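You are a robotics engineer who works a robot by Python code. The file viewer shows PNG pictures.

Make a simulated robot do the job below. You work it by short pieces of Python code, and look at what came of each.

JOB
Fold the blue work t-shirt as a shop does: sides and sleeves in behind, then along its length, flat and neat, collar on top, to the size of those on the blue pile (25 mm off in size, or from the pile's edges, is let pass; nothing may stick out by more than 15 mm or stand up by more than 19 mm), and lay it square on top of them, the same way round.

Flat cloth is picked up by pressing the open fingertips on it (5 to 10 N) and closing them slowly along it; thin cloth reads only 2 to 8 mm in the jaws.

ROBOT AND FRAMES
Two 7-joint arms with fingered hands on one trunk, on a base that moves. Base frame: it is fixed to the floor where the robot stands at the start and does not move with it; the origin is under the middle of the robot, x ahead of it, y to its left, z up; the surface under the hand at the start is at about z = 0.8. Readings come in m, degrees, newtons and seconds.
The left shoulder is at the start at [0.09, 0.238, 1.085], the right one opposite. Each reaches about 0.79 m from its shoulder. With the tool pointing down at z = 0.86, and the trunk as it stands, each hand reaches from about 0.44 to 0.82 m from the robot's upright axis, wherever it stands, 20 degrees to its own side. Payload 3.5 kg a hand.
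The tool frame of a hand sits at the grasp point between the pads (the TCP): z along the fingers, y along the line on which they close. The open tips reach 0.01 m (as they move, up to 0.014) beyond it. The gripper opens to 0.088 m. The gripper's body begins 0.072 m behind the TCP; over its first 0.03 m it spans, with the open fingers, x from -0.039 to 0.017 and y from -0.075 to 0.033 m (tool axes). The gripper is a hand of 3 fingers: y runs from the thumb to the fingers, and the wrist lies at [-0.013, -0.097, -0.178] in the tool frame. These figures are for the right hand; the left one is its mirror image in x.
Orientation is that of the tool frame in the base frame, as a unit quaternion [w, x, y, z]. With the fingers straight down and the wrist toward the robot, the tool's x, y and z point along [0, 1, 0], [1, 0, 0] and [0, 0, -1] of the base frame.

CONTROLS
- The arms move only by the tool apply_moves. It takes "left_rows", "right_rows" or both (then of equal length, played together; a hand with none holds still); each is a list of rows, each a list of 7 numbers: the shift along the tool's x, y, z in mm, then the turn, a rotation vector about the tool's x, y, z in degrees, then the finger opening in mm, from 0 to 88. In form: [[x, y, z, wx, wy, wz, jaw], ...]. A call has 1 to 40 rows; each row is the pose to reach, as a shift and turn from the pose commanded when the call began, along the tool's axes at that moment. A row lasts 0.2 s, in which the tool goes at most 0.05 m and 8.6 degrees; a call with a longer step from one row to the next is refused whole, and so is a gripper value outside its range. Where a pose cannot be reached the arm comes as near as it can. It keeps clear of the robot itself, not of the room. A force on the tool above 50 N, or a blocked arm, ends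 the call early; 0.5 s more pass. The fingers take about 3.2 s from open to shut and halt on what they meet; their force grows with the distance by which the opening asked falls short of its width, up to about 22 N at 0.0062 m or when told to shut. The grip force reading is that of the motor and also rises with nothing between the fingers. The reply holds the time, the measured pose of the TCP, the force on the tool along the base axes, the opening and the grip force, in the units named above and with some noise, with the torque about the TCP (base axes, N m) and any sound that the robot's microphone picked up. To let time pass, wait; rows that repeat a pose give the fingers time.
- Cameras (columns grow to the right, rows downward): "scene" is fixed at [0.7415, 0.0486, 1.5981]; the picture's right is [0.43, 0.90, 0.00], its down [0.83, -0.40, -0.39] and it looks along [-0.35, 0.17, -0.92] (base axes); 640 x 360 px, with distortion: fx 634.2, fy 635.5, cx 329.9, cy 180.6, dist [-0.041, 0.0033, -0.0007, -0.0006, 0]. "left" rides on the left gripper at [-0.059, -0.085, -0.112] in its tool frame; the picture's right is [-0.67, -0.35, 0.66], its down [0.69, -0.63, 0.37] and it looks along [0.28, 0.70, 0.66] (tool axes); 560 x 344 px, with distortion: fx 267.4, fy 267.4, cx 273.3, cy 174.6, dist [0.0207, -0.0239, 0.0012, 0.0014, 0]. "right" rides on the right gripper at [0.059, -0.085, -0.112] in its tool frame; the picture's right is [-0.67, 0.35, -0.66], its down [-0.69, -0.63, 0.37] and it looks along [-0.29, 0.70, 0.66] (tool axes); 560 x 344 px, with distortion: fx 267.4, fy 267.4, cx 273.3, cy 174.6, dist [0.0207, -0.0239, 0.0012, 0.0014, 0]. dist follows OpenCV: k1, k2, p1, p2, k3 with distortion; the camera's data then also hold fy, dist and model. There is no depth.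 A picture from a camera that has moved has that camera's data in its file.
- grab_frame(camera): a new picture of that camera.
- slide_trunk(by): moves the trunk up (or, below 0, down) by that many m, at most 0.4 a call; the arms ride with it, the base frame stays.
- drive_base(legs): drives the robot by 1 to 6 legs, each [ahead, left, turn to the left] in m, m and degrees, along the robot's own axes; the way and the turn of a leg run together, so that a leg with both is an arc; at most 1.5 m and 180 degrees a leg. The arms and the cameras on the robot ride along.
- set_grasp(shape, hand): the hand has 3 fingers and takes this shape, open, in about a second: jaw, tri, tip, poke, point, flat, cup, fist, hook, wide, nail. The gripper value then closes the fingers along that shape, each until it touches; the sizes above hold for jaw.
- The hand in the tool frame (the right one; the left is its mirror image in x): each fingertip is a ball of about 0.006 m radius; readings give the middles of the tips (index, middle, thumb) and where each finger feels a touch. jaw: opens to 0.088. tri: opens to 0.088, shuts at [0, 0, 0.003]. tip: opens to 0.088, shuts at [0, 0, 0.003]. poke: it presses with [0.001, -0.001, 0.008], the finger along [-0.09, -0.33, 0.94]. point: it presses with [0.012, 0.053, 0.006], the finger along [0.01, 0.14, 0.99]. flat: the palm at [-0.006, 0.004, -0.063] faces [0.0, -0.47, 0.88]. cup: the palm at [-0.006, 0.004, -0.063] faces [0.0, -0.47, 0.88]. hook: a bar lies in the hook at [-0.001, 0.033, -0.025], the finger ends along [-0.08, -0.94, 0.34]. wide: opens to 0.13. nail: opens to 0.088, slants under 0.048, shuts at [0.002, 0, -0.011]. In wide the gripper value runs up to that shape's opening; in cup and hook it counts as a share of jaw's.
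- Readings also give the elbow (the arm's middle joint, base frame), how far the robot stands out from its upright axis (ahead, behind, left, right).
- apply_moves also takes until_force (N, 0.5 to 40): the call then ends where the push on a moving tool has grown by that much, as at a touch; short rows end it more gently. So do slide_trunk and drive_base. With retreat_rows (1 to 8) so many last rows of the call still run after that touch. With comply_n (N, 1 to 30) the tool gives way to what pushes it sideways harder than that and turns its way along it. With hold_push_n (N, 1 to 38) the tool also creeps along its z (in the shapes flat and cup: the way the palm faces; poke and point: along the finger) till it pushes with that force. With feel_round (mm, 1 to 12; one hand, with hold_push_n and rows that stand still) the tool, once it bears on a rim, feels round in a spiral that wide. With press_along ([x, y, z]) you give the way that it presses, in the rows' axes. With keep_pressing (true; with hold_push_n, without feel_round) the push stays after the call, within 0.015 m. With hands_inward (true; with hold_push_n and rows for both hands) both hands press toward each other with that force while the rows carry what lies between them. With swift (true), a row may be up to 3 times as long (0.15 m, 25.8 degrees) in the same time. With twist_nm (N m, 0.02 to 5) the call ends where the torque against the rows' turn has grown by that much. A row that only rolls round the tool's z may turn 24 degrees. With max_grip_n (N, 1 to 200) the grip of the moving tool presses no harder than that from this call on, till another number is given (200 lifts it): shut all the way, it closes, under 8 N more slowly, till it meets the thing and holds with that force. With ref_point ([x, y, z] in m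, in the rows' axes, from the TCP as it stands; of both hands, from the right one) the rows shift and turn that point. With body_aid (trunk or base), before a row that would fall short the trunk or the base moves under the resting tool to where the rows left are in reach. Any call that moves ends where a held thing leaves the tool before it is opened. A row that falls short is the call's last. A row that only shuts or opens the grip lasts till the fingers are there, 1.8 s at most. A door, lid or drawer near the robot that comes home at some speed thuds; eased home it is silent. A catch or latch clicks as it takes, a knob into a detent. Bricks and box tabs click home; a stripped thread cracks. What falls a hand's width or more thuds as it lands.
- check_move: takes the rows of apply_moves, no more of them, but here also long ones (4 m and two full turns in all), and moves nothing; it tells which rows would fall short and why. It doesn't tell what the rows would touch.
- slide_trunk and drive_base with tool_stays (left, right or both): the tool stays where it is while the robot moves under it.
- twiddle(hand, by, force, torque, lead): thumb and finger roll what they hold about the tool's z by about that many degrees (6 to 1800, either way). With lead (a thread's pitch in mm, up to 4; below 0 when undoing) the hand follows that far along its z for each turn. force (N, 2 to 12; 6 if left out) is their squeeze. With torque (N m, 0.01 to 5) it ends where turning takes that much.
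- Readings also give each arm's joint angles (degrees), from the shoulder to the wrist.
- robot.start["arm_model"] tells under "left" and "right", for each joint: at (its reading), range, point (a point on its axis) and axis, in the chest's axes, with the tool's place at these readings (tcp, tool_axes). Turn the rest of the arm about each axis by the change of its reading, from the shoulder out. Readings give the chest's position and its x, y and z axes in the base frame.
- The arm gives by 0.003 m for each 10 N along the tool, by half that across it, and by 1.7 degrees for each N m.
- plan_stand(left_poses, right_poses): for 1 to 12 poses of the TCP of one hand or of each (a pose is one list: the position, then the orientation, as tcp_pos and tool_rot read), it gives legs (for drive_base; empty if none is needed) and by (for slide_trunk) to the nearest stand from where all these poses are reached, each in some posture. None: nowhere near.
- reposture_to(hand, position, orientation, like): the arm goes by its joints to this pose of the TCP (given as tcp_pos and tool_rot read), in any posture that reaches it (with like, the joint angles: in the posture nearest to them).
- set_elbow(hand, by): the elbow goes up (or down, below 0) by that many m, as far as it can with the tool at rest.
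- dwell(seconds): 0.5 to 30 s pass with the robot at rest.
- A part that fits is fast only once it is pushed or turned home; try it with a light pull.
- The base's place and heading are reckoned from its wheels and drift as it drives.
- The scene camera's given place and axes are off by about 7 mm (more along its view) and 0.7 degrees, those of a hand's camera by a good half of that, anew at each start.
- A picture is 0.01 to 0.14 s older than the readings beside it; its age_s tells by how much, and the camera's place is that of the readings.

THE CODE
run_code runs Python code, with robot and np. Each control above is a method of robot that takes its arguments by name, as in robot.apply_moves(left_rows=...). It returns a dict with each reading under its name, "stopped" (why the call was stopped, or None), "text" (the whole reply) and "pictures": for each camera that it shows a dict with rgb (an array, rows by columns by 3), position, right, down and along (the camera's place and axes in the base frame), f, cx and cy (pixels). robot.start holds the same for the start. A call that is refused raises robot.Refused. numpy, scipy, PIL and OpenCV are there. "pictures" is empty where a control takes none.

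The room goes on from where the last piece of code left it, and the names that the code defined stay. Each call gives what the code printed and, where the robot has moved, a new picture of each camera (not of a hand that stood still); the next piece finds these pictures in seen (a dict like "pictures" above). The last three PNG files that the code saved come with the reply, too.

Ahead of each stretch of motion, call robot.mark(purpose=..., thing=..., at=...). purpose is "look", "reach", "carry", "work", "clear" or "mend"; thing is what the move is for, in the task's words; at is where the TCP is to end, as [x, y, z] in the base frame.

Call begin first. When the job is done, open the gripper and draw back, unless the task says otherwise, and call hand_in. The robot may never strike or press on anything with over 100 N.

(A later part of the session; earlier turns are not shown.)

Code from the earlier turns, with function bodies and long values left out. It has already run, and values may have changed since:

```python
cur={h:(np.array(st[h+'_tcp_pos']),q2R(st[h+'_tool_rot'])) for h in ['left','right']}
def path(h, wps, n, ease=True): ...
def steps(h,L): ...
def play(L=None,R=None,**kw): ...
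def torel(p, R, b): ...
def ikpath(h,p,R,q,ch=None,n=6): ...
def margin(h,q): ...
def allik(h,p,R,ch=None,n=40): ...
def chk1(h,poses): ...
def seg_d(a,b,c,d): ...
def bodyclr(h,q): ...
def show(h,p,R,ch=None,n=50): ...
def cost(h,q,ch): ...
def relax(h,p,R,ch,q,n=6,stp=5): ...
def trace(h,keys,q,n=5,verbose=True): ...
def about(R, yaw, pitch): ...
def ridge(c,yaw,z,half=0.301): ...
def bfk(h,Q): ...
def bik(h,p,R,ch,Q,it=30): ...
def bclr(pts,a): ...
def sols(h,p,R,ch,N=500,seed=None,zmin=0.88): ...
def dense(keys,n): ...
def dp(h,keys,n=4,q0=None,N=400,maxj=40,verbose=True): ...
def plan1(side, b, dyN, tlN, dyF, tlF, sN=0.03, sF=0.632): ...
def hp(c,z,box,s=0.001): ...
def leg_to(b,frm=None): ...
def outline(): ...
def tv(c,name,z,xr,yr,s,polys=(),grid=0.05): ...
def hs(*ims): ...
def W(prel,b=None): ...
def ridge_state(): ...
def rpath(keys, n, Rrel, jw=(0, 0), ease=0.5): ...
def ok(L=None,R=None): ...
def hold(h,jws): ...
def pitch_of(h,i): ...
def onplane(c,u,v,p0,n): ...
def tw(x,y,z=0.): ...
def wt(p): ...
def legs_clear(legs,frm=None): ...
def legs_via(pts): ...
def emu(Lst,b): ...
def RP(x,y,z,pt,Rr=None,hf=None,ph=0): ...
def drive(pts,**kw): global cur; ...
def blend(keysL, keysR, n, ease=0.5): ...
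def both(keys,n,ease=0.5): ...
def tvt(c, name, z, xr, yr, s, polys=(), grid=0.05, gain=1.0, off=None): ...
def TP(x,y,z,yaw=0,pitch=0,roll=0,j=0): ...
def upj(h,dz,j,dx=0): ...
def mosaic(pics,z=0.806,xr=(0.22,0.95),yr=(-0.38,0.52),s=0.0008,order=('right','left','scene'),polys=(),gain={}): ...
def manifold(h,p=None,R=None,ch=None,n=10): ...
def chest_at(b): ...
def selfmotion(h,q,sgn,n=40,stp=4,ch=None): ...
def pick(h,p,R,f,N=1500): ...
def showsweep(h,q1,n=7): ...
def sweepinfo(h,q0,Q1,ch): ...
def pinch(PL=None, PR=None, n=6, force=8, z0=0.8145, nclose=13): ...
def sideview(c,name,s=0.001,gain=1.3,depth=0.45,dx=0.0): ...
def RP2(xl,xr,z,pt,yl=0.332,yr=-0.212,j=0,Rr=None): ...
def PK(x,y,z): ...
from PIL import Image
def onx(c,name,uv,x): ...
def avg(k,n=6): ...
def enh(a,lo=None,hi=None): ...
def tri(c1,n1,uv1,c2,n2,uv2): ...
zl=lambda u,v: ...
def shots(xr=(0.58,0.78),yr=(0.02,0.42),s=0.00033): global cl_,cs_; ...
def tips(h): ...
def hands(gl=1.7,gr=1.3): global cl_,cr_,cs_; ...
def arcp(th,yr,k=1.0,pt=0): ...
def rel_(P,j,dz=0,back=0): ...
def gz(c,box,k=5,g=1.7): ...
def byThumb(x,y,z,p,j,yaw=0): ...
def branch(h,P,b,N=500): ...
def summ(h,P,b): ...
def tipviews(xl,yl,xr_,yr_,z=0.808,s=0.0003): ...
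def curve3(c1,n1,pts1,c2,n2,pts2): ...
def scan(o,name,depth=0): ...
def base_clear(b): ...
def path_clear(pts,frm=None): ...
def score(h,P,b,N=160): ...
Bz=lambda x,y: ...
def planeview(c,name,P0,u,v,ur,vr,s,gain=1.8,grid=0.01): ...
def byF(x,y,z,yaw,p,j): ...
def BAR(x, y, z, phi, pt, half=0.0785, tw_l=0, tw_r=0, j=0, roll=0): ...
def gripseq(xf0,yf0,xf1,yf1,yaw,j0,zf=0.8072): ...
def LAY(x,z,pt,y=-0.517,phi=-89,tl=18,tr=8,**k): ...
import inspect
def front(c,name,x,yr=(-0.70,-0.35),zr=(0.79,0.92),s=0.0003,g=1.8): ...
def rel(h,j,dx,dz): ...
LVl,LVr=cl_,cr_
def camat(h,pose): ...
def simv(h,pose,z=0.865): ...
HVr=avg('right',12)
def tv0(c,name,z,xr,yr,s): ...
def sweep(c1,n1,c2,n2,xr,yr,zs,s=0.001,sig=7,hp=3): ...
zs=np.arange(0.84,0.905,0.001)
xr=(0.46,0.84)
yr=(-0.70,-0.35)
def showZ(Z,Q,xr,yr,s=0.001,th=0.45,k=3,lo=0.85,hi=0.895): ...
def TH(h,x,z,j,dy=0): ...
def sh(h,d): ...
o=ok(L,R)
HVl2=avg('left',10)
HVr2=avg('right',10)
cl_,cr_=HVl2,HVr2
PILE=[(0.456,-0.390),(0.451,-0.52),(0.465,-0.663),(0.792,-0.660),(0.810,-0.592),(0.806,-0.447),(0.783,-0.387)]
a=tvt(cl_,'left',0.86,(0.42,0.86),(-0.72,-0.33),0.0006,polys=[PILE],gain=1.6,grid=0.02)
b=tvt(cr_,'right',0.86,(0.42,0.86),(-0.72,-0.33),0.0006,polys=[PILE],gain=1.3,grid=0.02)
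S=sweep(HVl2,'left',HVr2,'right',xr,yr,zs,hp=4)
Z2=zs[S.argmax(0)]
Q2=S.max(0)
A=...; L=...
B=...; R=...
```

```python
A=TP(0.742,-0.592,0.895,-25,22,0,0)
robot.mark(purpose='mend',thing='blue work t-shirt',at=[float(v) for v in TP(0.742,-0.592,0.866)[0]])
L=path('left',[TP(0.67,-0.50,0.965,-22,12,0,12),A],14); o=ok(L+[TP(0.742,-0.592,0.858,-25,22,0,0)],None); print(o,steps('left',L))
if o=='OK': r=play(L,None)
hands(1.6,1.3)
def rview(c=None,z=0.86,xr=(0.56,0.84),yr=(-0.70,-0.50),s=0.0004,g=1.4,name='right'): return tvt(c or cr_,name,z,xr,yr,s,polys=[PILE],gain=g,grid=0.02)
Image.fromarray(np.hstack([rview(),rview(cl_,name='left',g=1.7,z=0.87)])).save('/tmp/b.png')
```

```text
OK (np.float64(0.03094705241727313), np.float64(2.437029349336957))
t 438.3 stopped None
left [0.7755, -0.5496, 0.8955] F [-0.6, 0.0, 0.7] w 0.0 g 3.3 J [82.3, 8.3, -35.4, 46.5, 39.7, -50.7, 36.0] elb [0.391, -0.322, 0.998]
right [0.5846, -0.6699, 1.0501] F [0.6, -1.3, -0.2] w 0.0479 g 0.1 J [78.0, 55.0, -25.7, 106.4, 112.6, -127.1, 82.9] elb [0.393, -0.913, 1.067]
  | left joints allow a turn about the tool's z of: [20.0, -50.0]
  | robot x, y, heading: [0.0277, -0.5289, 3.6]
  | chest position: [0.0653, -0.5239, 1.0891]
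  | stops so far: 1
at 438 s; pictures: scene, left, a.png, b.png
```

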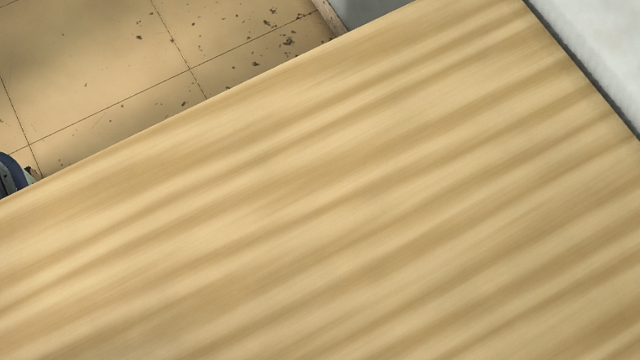

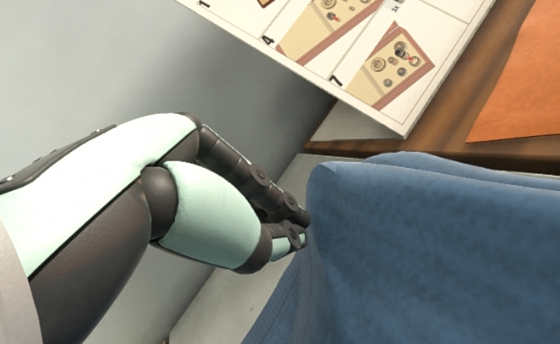

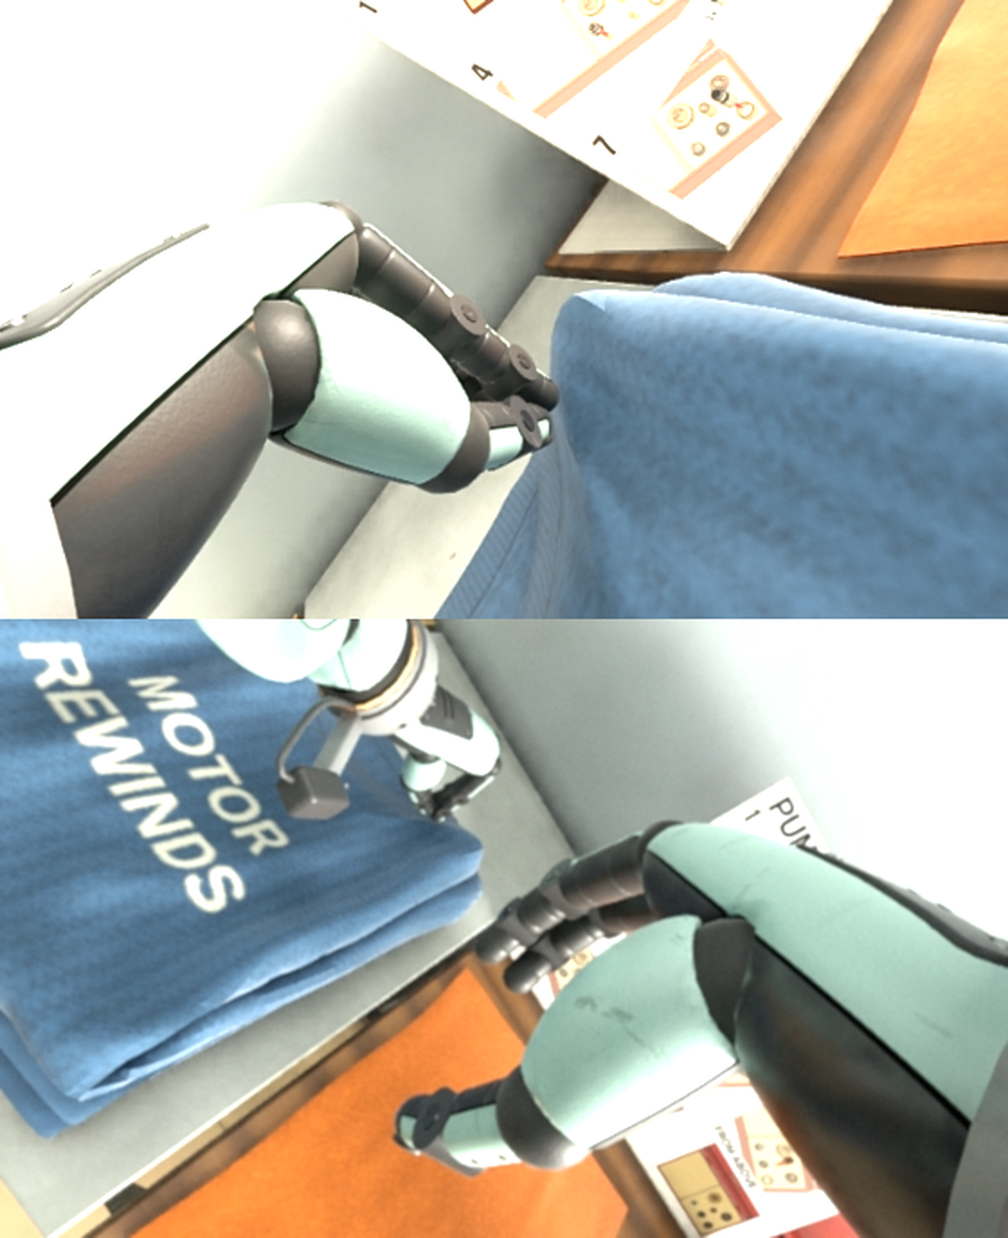

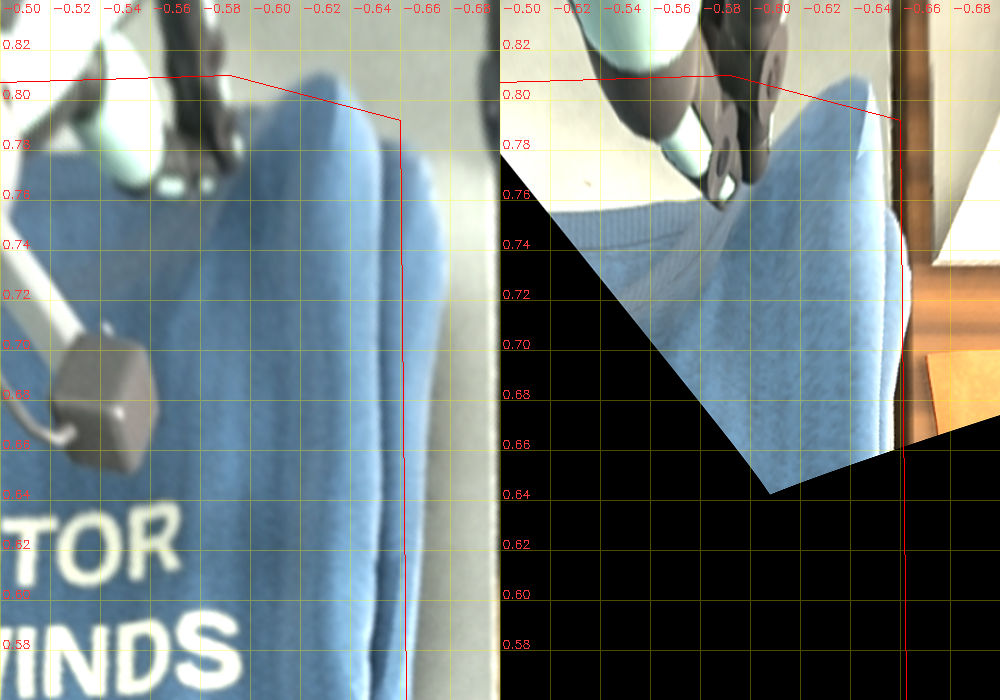

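```python
L=path('left',[TP(0.737,-0.597,0.876,-25,22,0,0),TP(0.736,-0.598,0.866,-25,22,0,0)],4)
r=play(L,None)
down=[float(v) for v in cur['left'][1].T@np.array([0,0,-1.0])]
r=play(hold('left',[0]*7),None,hold_push_n=5,press_along=down)
print(wt(cur['left'][0]))
hands(1.6,1.3); Image.fromarray(np.hstack([rview(),rview(cl_,name='left',g=1.7,z=0.87)])).save('/tmp/b.png')
```

```text
t 439.6 stopped None
left [0.7697, -0.5561, 0.8666] F [-2.3, -0.9, 3.0] w 0.0 g 22.2 J [80.0, 6.8, -36.5, 45.7, 36.0, -47.5, 37.0] elb [0.386, -0.326, 0.984]
right [0.5846, -0.6699, 1.0502] F [0.7, -1.2, -0.1] w 0.0479 g 0.1 J [78.1, 55.0, -25.7, 106.4, 112.6, -127.2, 82.9] elb [0.393, -0.913, 1.067]
  | left joints allow a turn about the tool's z of: [20.0, -40.0]
  | robot x, y, heading: [0.0278, -0.5289, 3.6]
  | chest position: [0.0653, -0.524, 1.0891]
  | stops so far: 1
t 441.4 stopped None
left [0.7702, -0.5558, 0.8629] F [-2.7, 0.9, 2.7] w 0.0 g 22.2 J [79.9, 6.6, -36.7, 45.0, 35.8, -46.6, 36.6] elb [0.385, -0.327, 0.984]
right [0.5846, -0.67, 1.0501] F [0.4, -1.4, -0.3] w 0.0479 g 0.0 J [78.0, 55.0, -25.7, 106.4, 112.6, -127.2, 82.8] elb [0.393, -0.913, 1.067]
  | left joints allow a turn about the tool's z of: [20.0, -40.0]
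  | robot x, y, heading: [0.0277, -0.5289, 3.6]
  | chest position: [0.0652, -0.524, 1.0891]
  | stops so far: 1
[ 0.73745141 -0.59857088  0.8629    ]
at 441 s; pictures: scene, left, a.png, b.png
```

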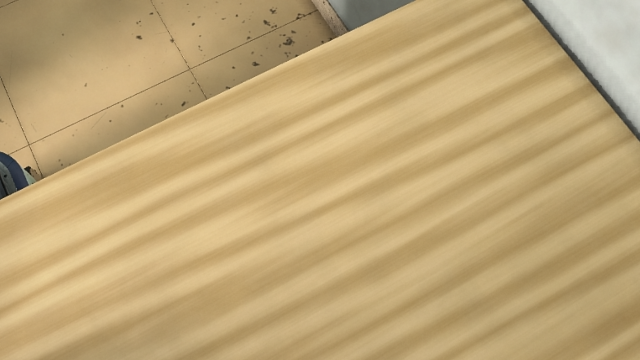

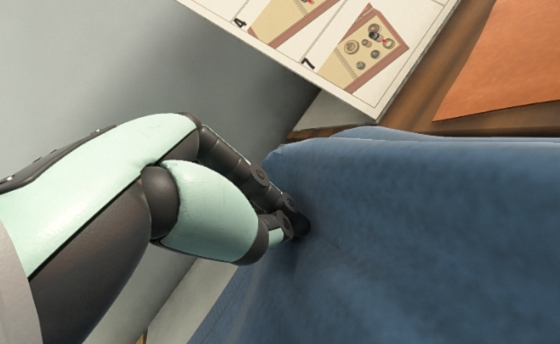

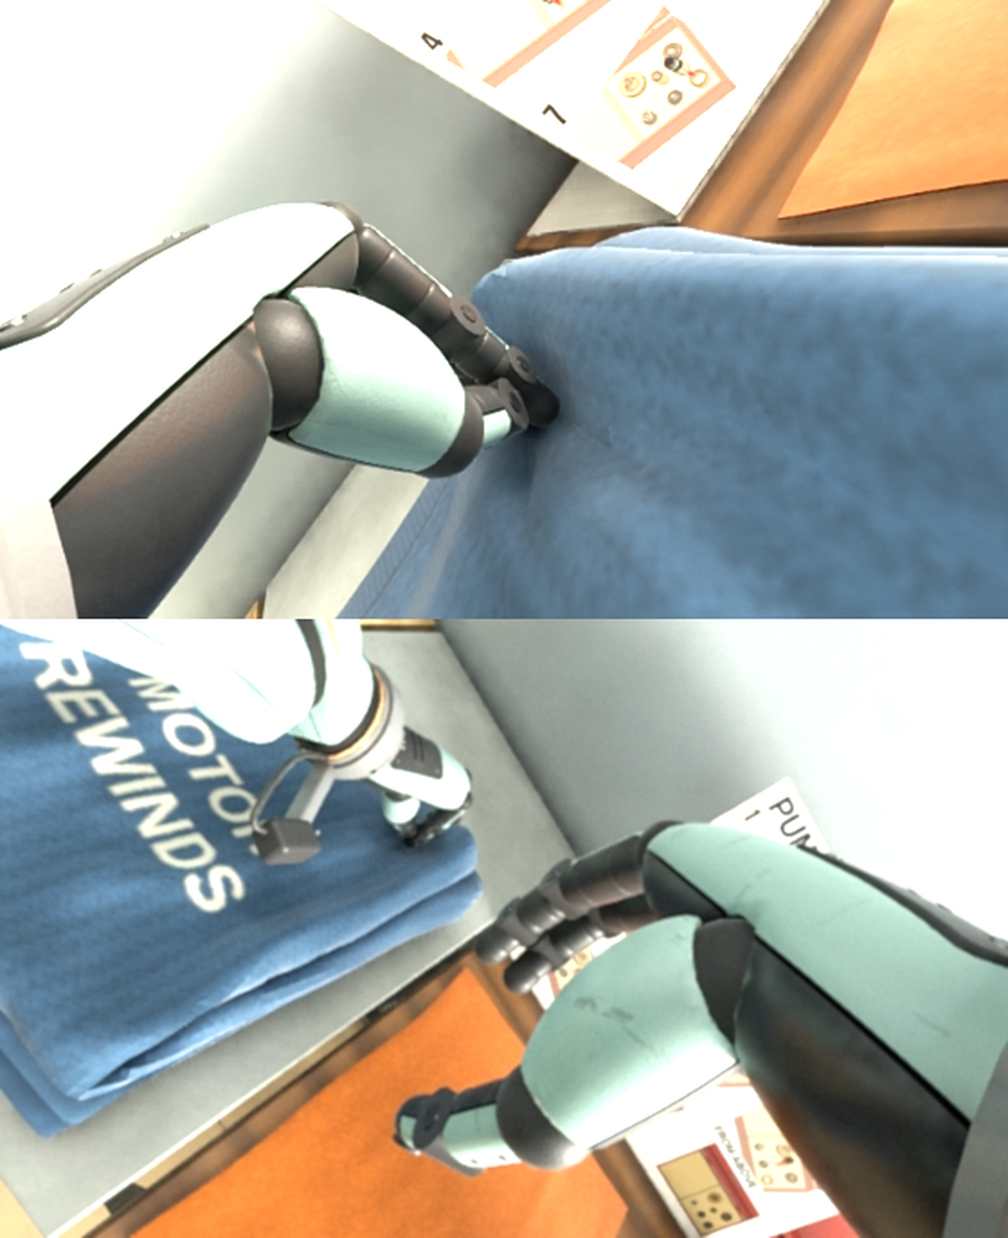

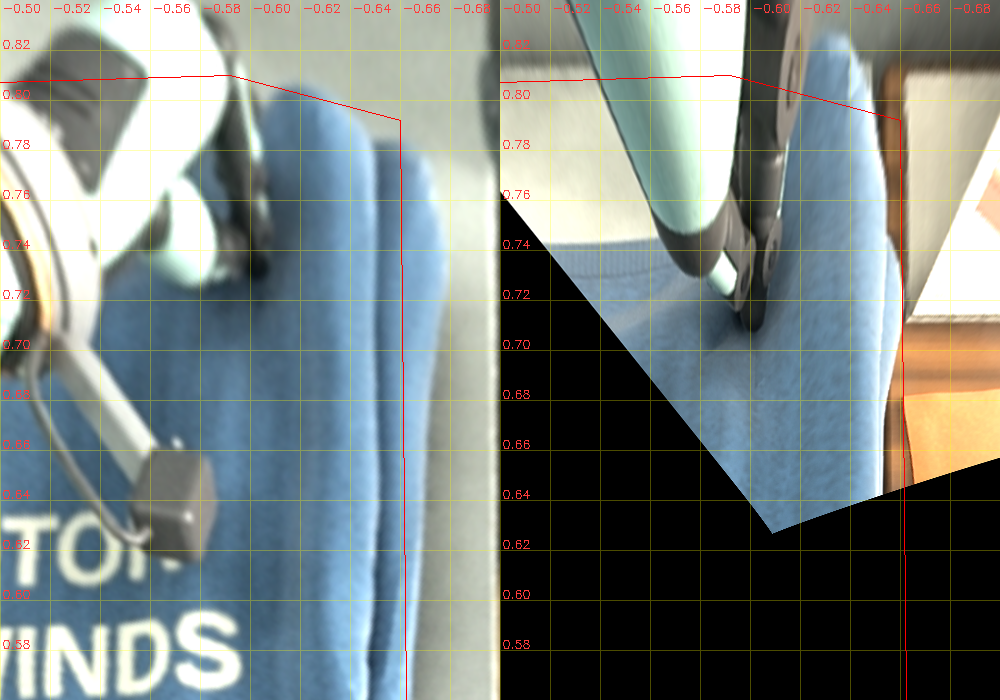

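```python
p0,R0_=cur['left']
robot.mark(purpose='mend',thing='blue work t-shirt',at=[float(v) for v in p0+tw(0,0.01,0)])
L=[(p0+tw(0,d,0),R0_,0) for d in (0,0,0,0.001,0.003,0.005,0.007,0.009,0.010)]
r=play(L,None,hold_push_n=5,press_along=down)
print(wt(cur['left'][0]))
hands(1.6,1.3); Image.fromarray(np.hstack([rview(),rview(cl_,name='left',g=1.7,z=0.87)])).save('/tmp/b.png')
```

```text
t 443.5 stopped None
left [0.769, -0.5464, 0.8578] F [-1.7, -0.9, 1.2] w 0.0 g 22.1 J [78.3, 7.9, -36.5, 47.1, 36.0, -47.0, 36.4] elb [0.384, -0.318, 0.977]
right [0.5846, -0.67, 1.0501] F [0.7, -1.4, -0.2] w 0.0479 g 0.0 J [78.0, 55.0, -25.7, 106.4, 112.6, -127.1, 82.8] elb [0.393, -0.913, 1.067]
  | left joints allow a turn about the tool's z of: [20.0, -50.0]
  | robot x, y, heading: [0.0277, -0.5289, 3.6]
  | chest position: [0.0652, -0.5241, 1.0891]
  | stops so far: 1
[ 0.73678626 -0.58911796  0.8578    ]
at 444 s; pictures: scene, left, a.png, b.png
```

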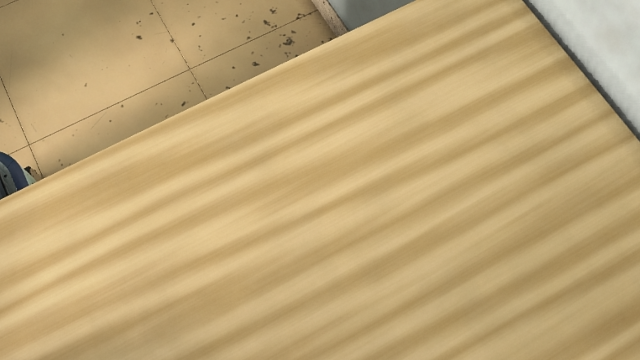

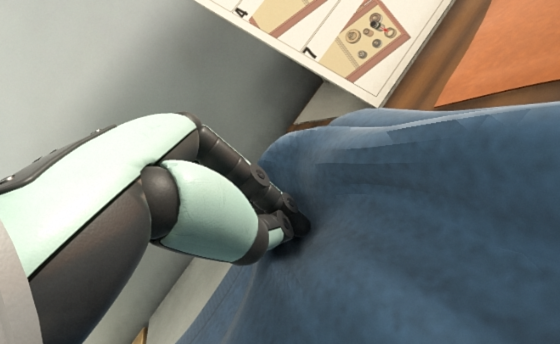

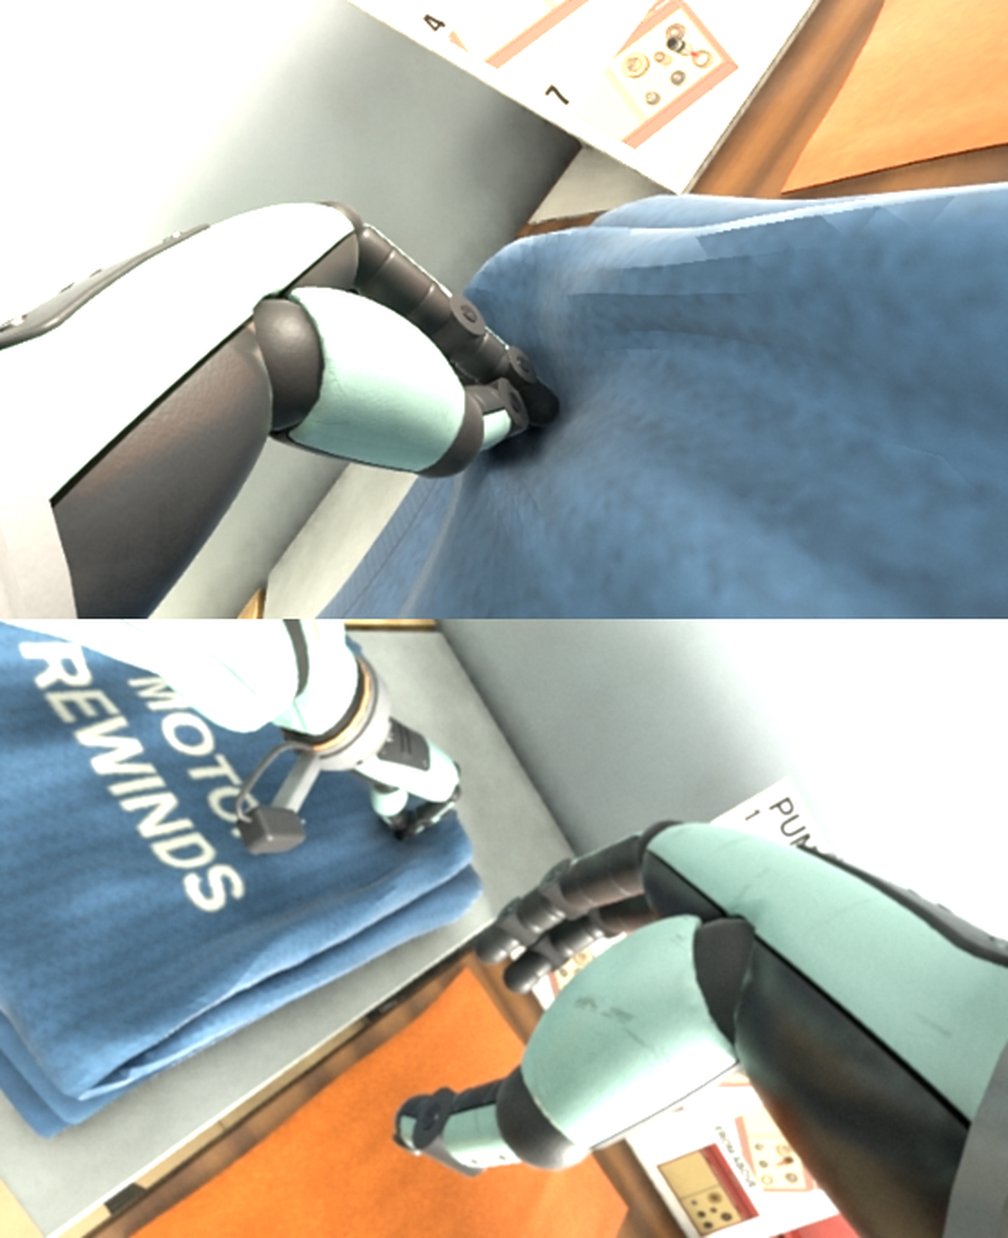

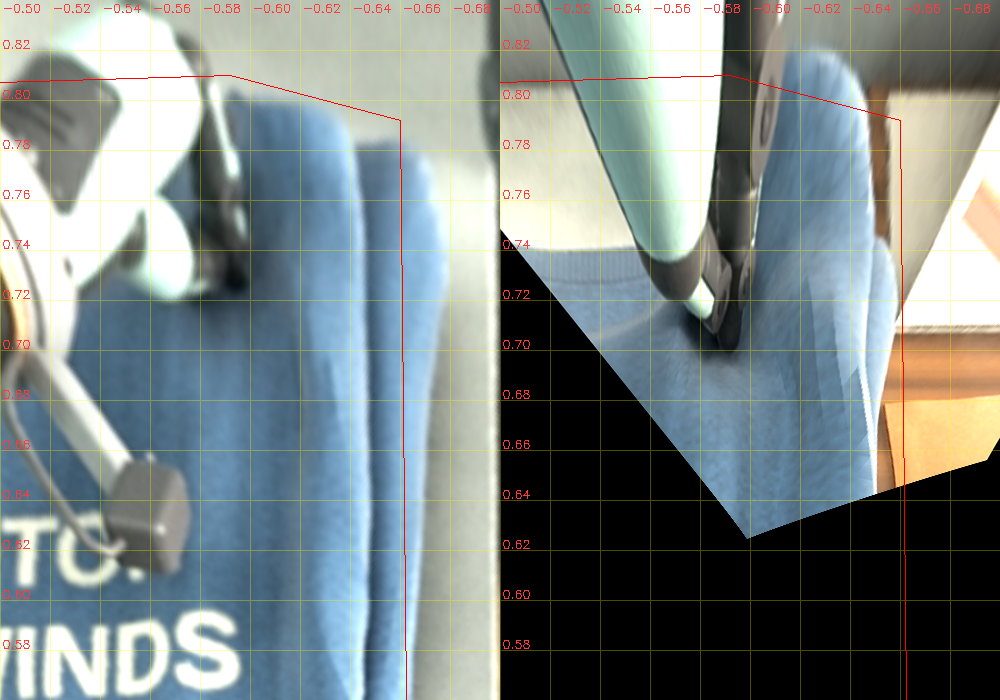

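```python
r=play(hold('left',[0]*12),None,hold_push_n=6,press_along=down)
print(wt(cur['left'][0]))
hands(1.6,1.3); Image.fromarray(np.hstack([rview(),rview(cl_,name='left',g=1.7,z=0.87)])).save('/tmp/b.png')
```

```text
t 446.1 stopped None
left [0.769, -0.5462, 0.8533] F [-2.3, 0.3, 6.3] w 0.0 g 22.3 J [78.2, 7.6, -36.7, 46.1, 35.6, -45.6, 35.9] elb [0.383, -0.32, 0.976]
right [0.5841, -0.6699, 1.0503] F [0.8, -1.5, -0.3] w 0.0479 g 0.0 J [78.0, 54.9, -25.7, 106.3, 112.5, -127.1, 82.7] elb [0.393, -0.913, 1.067]
  | left joints allow a turn about the tool's z of: [20.0, -50.0]
  | robot x, y, heading: [0.0278, -0.5289, 3.6]
  | chest position: [0.0641, -0.524, 1.0891]
  | stops so far: 1
[ 0.73679759 -0.58891828  0.8533    ]
at 446 s; pictures: scene, left, a.png, b.png
```

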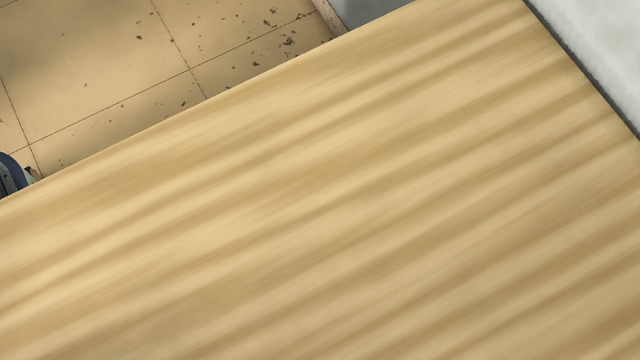

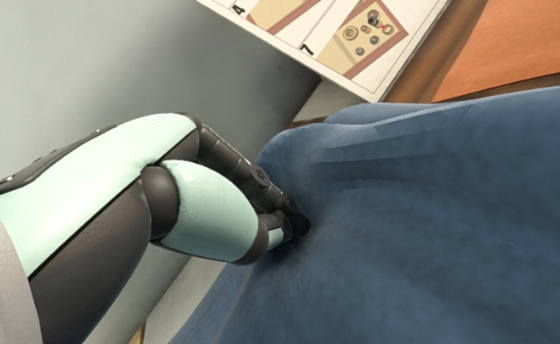

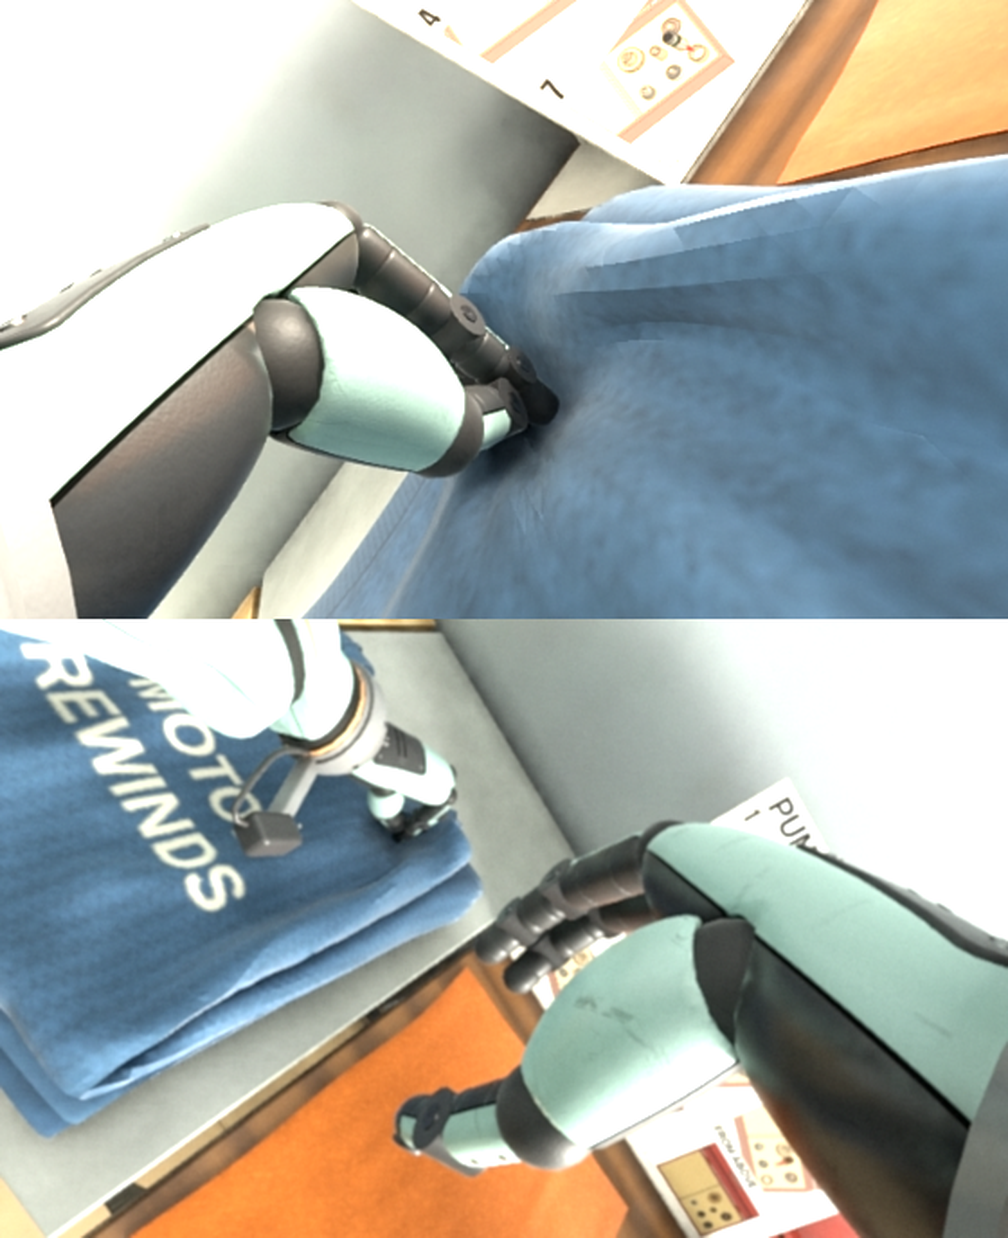

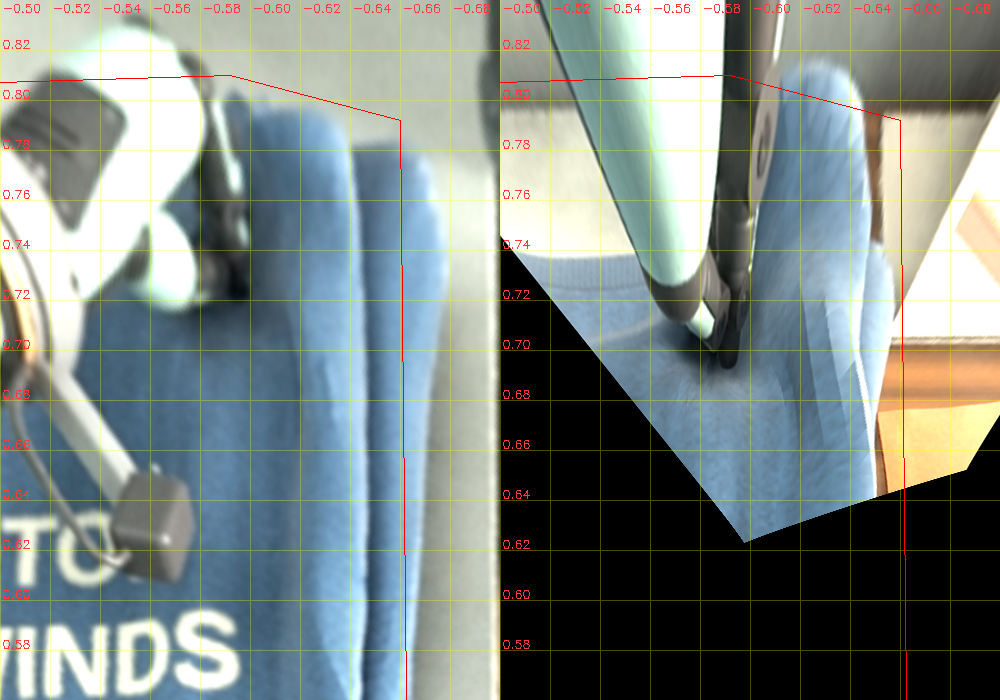

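```python
p0,R0_=cur['left']; B4=cr_
L=[(p0+tw(0,d,0),R0_,0) for d in (0,0.001,0.003,0.005,0.007,0.009,0.011,0.012)]
r=play(L,None,hold_push_n=5,press_along=down)
print(wt(cur['left'][0]))
hands(1.6,1.3); Image.fromarray(np.hstack([rview(B4,xr=(0.44,0.84)),rview(xr=(0.44,0.84))])).save('/tmp/b.png')
```

```text
t 448.1 stopped None
left [0.7684, -0.5342, 0.8529] F [-0.6, -1.4, 5.1] w 0.0 g 22.0 J [76.7, 9.4, -36.3, 49.0, 36.6, -46.9, 35.4] elb [0.382, -0.308, 0.971]
right [0.5843, -0.6701, 1.0503] F [0.6, -1.3, -0.4] w 0.0479 g 0.0 J [78.1, 54.9, -25.7, 106.3, 112.6, -127.1, 82.8] elb [0.393, -0.913, 1.067]
  | left joints allow a turn about the tool's z of: [20.0, -50.0]
  | robot x, y, heading: [0.0277, -0.5289, 3.6]
  | chest position: [0.0646, -0.5243, 1.0891]
  | stops so far: 1
[ 0.73687887 -0.57690357  0.8529    ]
at 448 s; pictures: scene, left, a.png, b.png
```

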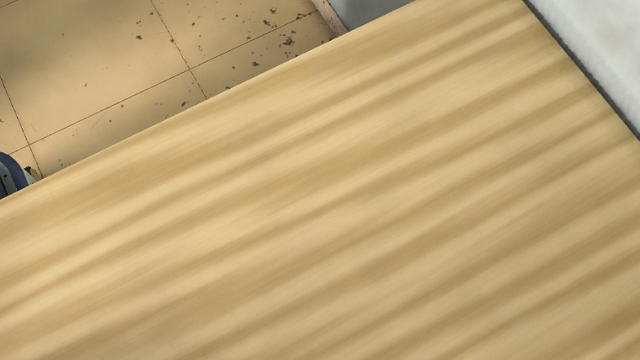

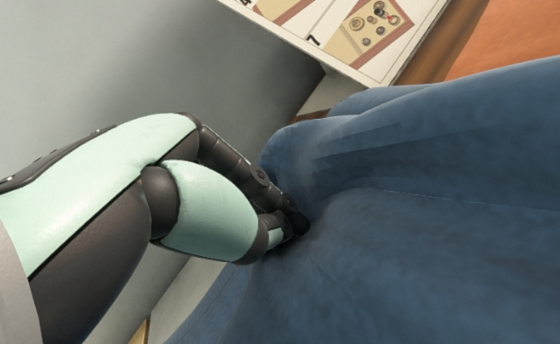

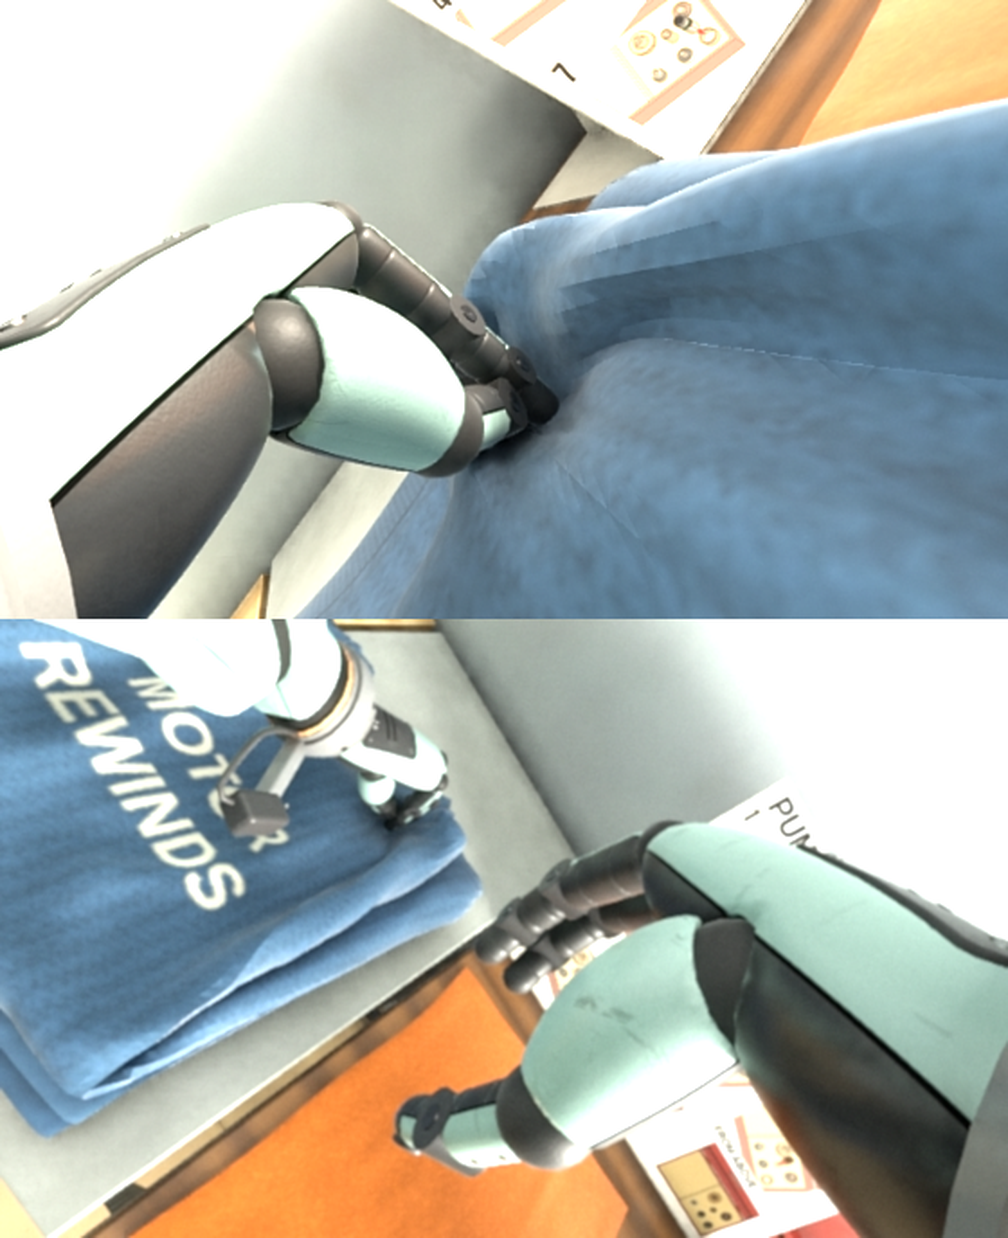

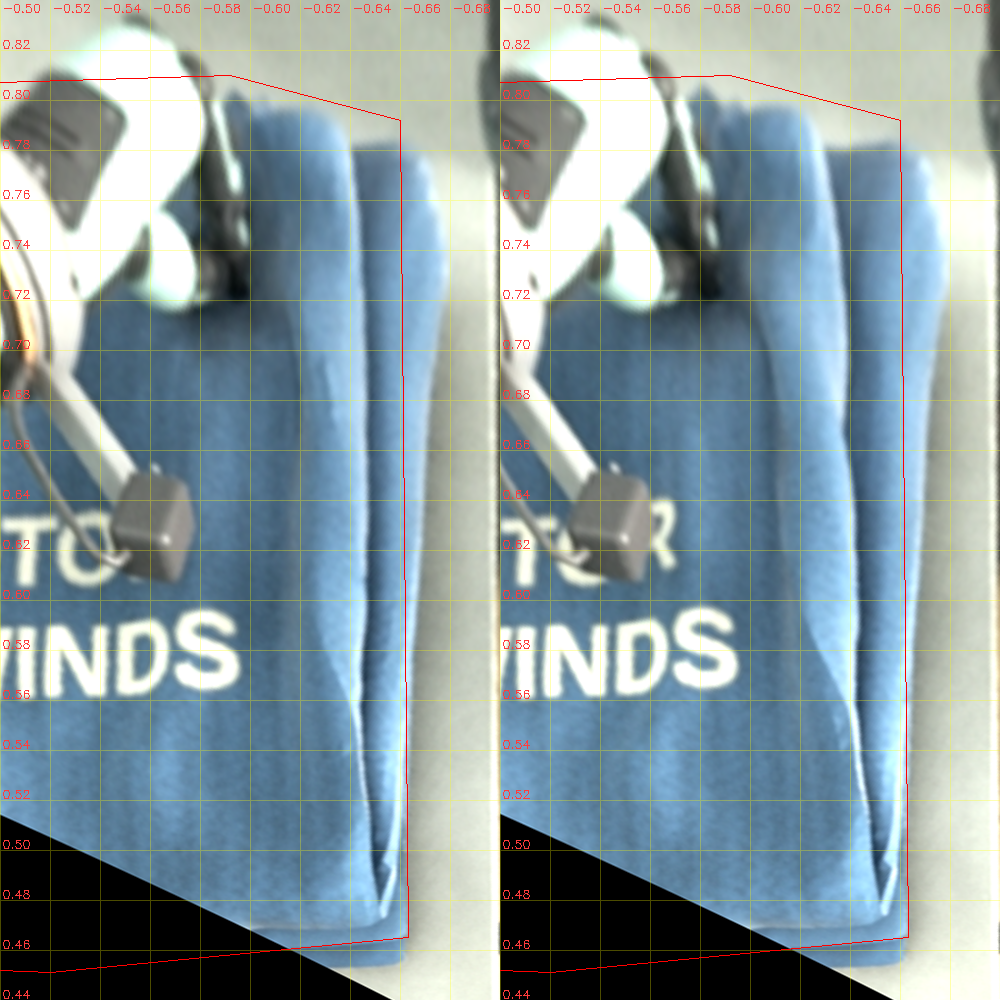

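```python
YW,PT=48,40
B1=byThumb(0.738,-0.668,0.880,PT,60,YW)
A1=TP(0.665,-0.555,0.99,-25,8,0,10)
robot.mark(purpose='mend',thing='blue work t-shirt',at=[float(v) for v in B1[0]])
L=path('left',[TP(0.735,-0.577,0.895,-25,21,0,2),A1],10); L+= [L[-1]]*6
R=path('right',[byThumb(0.66,-0.71,0.96,22,56,36),B1],16)
test=[byThumb(0.738,-0.664,0.853,PT,60,YW),byThumb(0.738,-0.63,0.853,PT,60,YW)]
print(ok(L+[L[-1]]*2,R+test),steps('right',R),steps('left',L))
print(wt(camat('left',A1)['position']) if False else '')
for i in range(0,16,2):
    cl=L[i][0]+L[i][1]@np.array([-0.059,-0.085,-0.112]); cr=R[i][0]+R[i][1]@np.array([0.059,-0.085,-0.112]); f=R[i][0]+R[i][1]@np.array([0,0.035,0])
    print(i,wt(cl).round(3),wt(cr).round(3),wt(f).round(3),round(np.linalg.norm(cl-f),3),round(np.linalg.norm(cl-cr),3))
```

```text
OK (np.float64(0.01999757289543907), np.float64(4.195815322464317)) (np.float64(0.01963650792906565), np.float64(2.0370627172542486))

0 [ 0.603 -0.579  0.94 ] [ 0.46  -0.67   1.162] [ 0.588 -0.69   1.045] 0.153 0.279
2 [ 0.602 -0.58   0.979] [ 0.478 -0.68   1.145] [ 0.614 -0.688  1.037] 0.123 0.23
4 [ 0.595 -0.579  1.023] [ 0.5   -0.692  1.12 ] [ 0.646 -0.685  1.025] 0.117 0.176
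6 [ 0.578 -0.575  1.06 ] [ 0.525 -0.703  1.088] [ 0.678 -0.68   1.009] 0.154 0.142
8 [ 0.557 -0.569  1.083] [ 0.55  -0.714  1.052] [ 0.708 -0.674  0.991] 0.205 0.149
10 [ 0.55  -0.566  1.089] [ 0.575 -0.72   1.015] [ 0.734 -0.663  0.971] 0.239 0.173
12 [ 0.55  -0.566  1.089] [ 0.597 -0.718  0.978] [ 0.754 -0.648  0.951] 0.26 0.194
14 [ 0.55  -0.566  1.089] [ 0.614 -0.713  0.948] [ 0.769 -0.634  0.935] 0.276 0.213
at 448 s; pictures: scene
```

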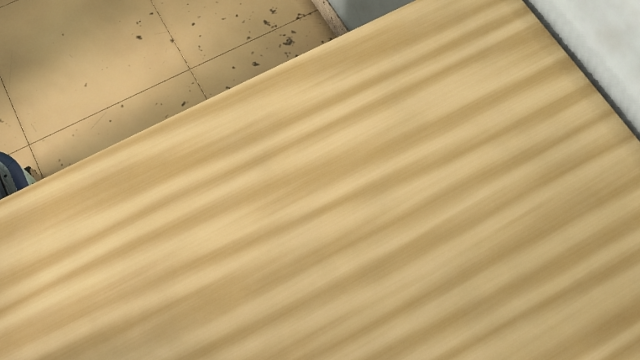

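```python
L=path('left',[TP(0.735,-0.577,0.895,-25,21,0,6),A1],10); L+= [L[-1]]*6
r=play(L,R); hands(1.6,1.3)
Image.fromarray(np.hstack([tvt(cl_,'left',0.865,(0.56,0.84),(-0.70,-0.50),0.0004,polys=[PILE]+tips('right'),gain=1.7,grid=0.02),tvt(cr_,'right',0.86,(0.56,0.84),(-0.70,-0.50),0.0004,polys=[PILE]+tips('right'),gain=1.4,grid=0.02)])).save('/tmp/b.png')
print(tips('right'))
```

```text
t 452.3 stopped None
left [0.6948, -0.5155, 0.9885] F [0.6, -0.6, 1.2] w 0.0085 g 0.1 J [83.2, 14.7, -26.8, 71.9, 61.8, -97.7, 51.9] elb [0.398, -0.288, 1.015]
right [0.792, -0.6046, 0.9059] F [0.8, -0.9, 0.2] w 0.0612 g 0.1 J [65.3, 19.5, 4.8, 50.6, 92.3, -60.9, -44.4] elb [0.396, -0.783, 0.941]
  | left joints allow a turn about the tool's z of: [60.0, -80.0]
  | right joints allow a turn about the tool's z of: [150.0, -20.0]
  | robot x, y, heading: [0.0277, -0.5289, 3.6]
  | chest position: [0.0652, -0.5236, 1.0901]
  | stops so far: 1
[array([[ 0.77152136, -0.62314893,  0.92509201]]), array([[ 0.78222539, -0.6335286 ,  0.9252822 ]]), array([[ 0.73767277, -0.66791509,  0.88065246]])]
at 452 s; pictures: scene, right, left, a.png, b.png
```

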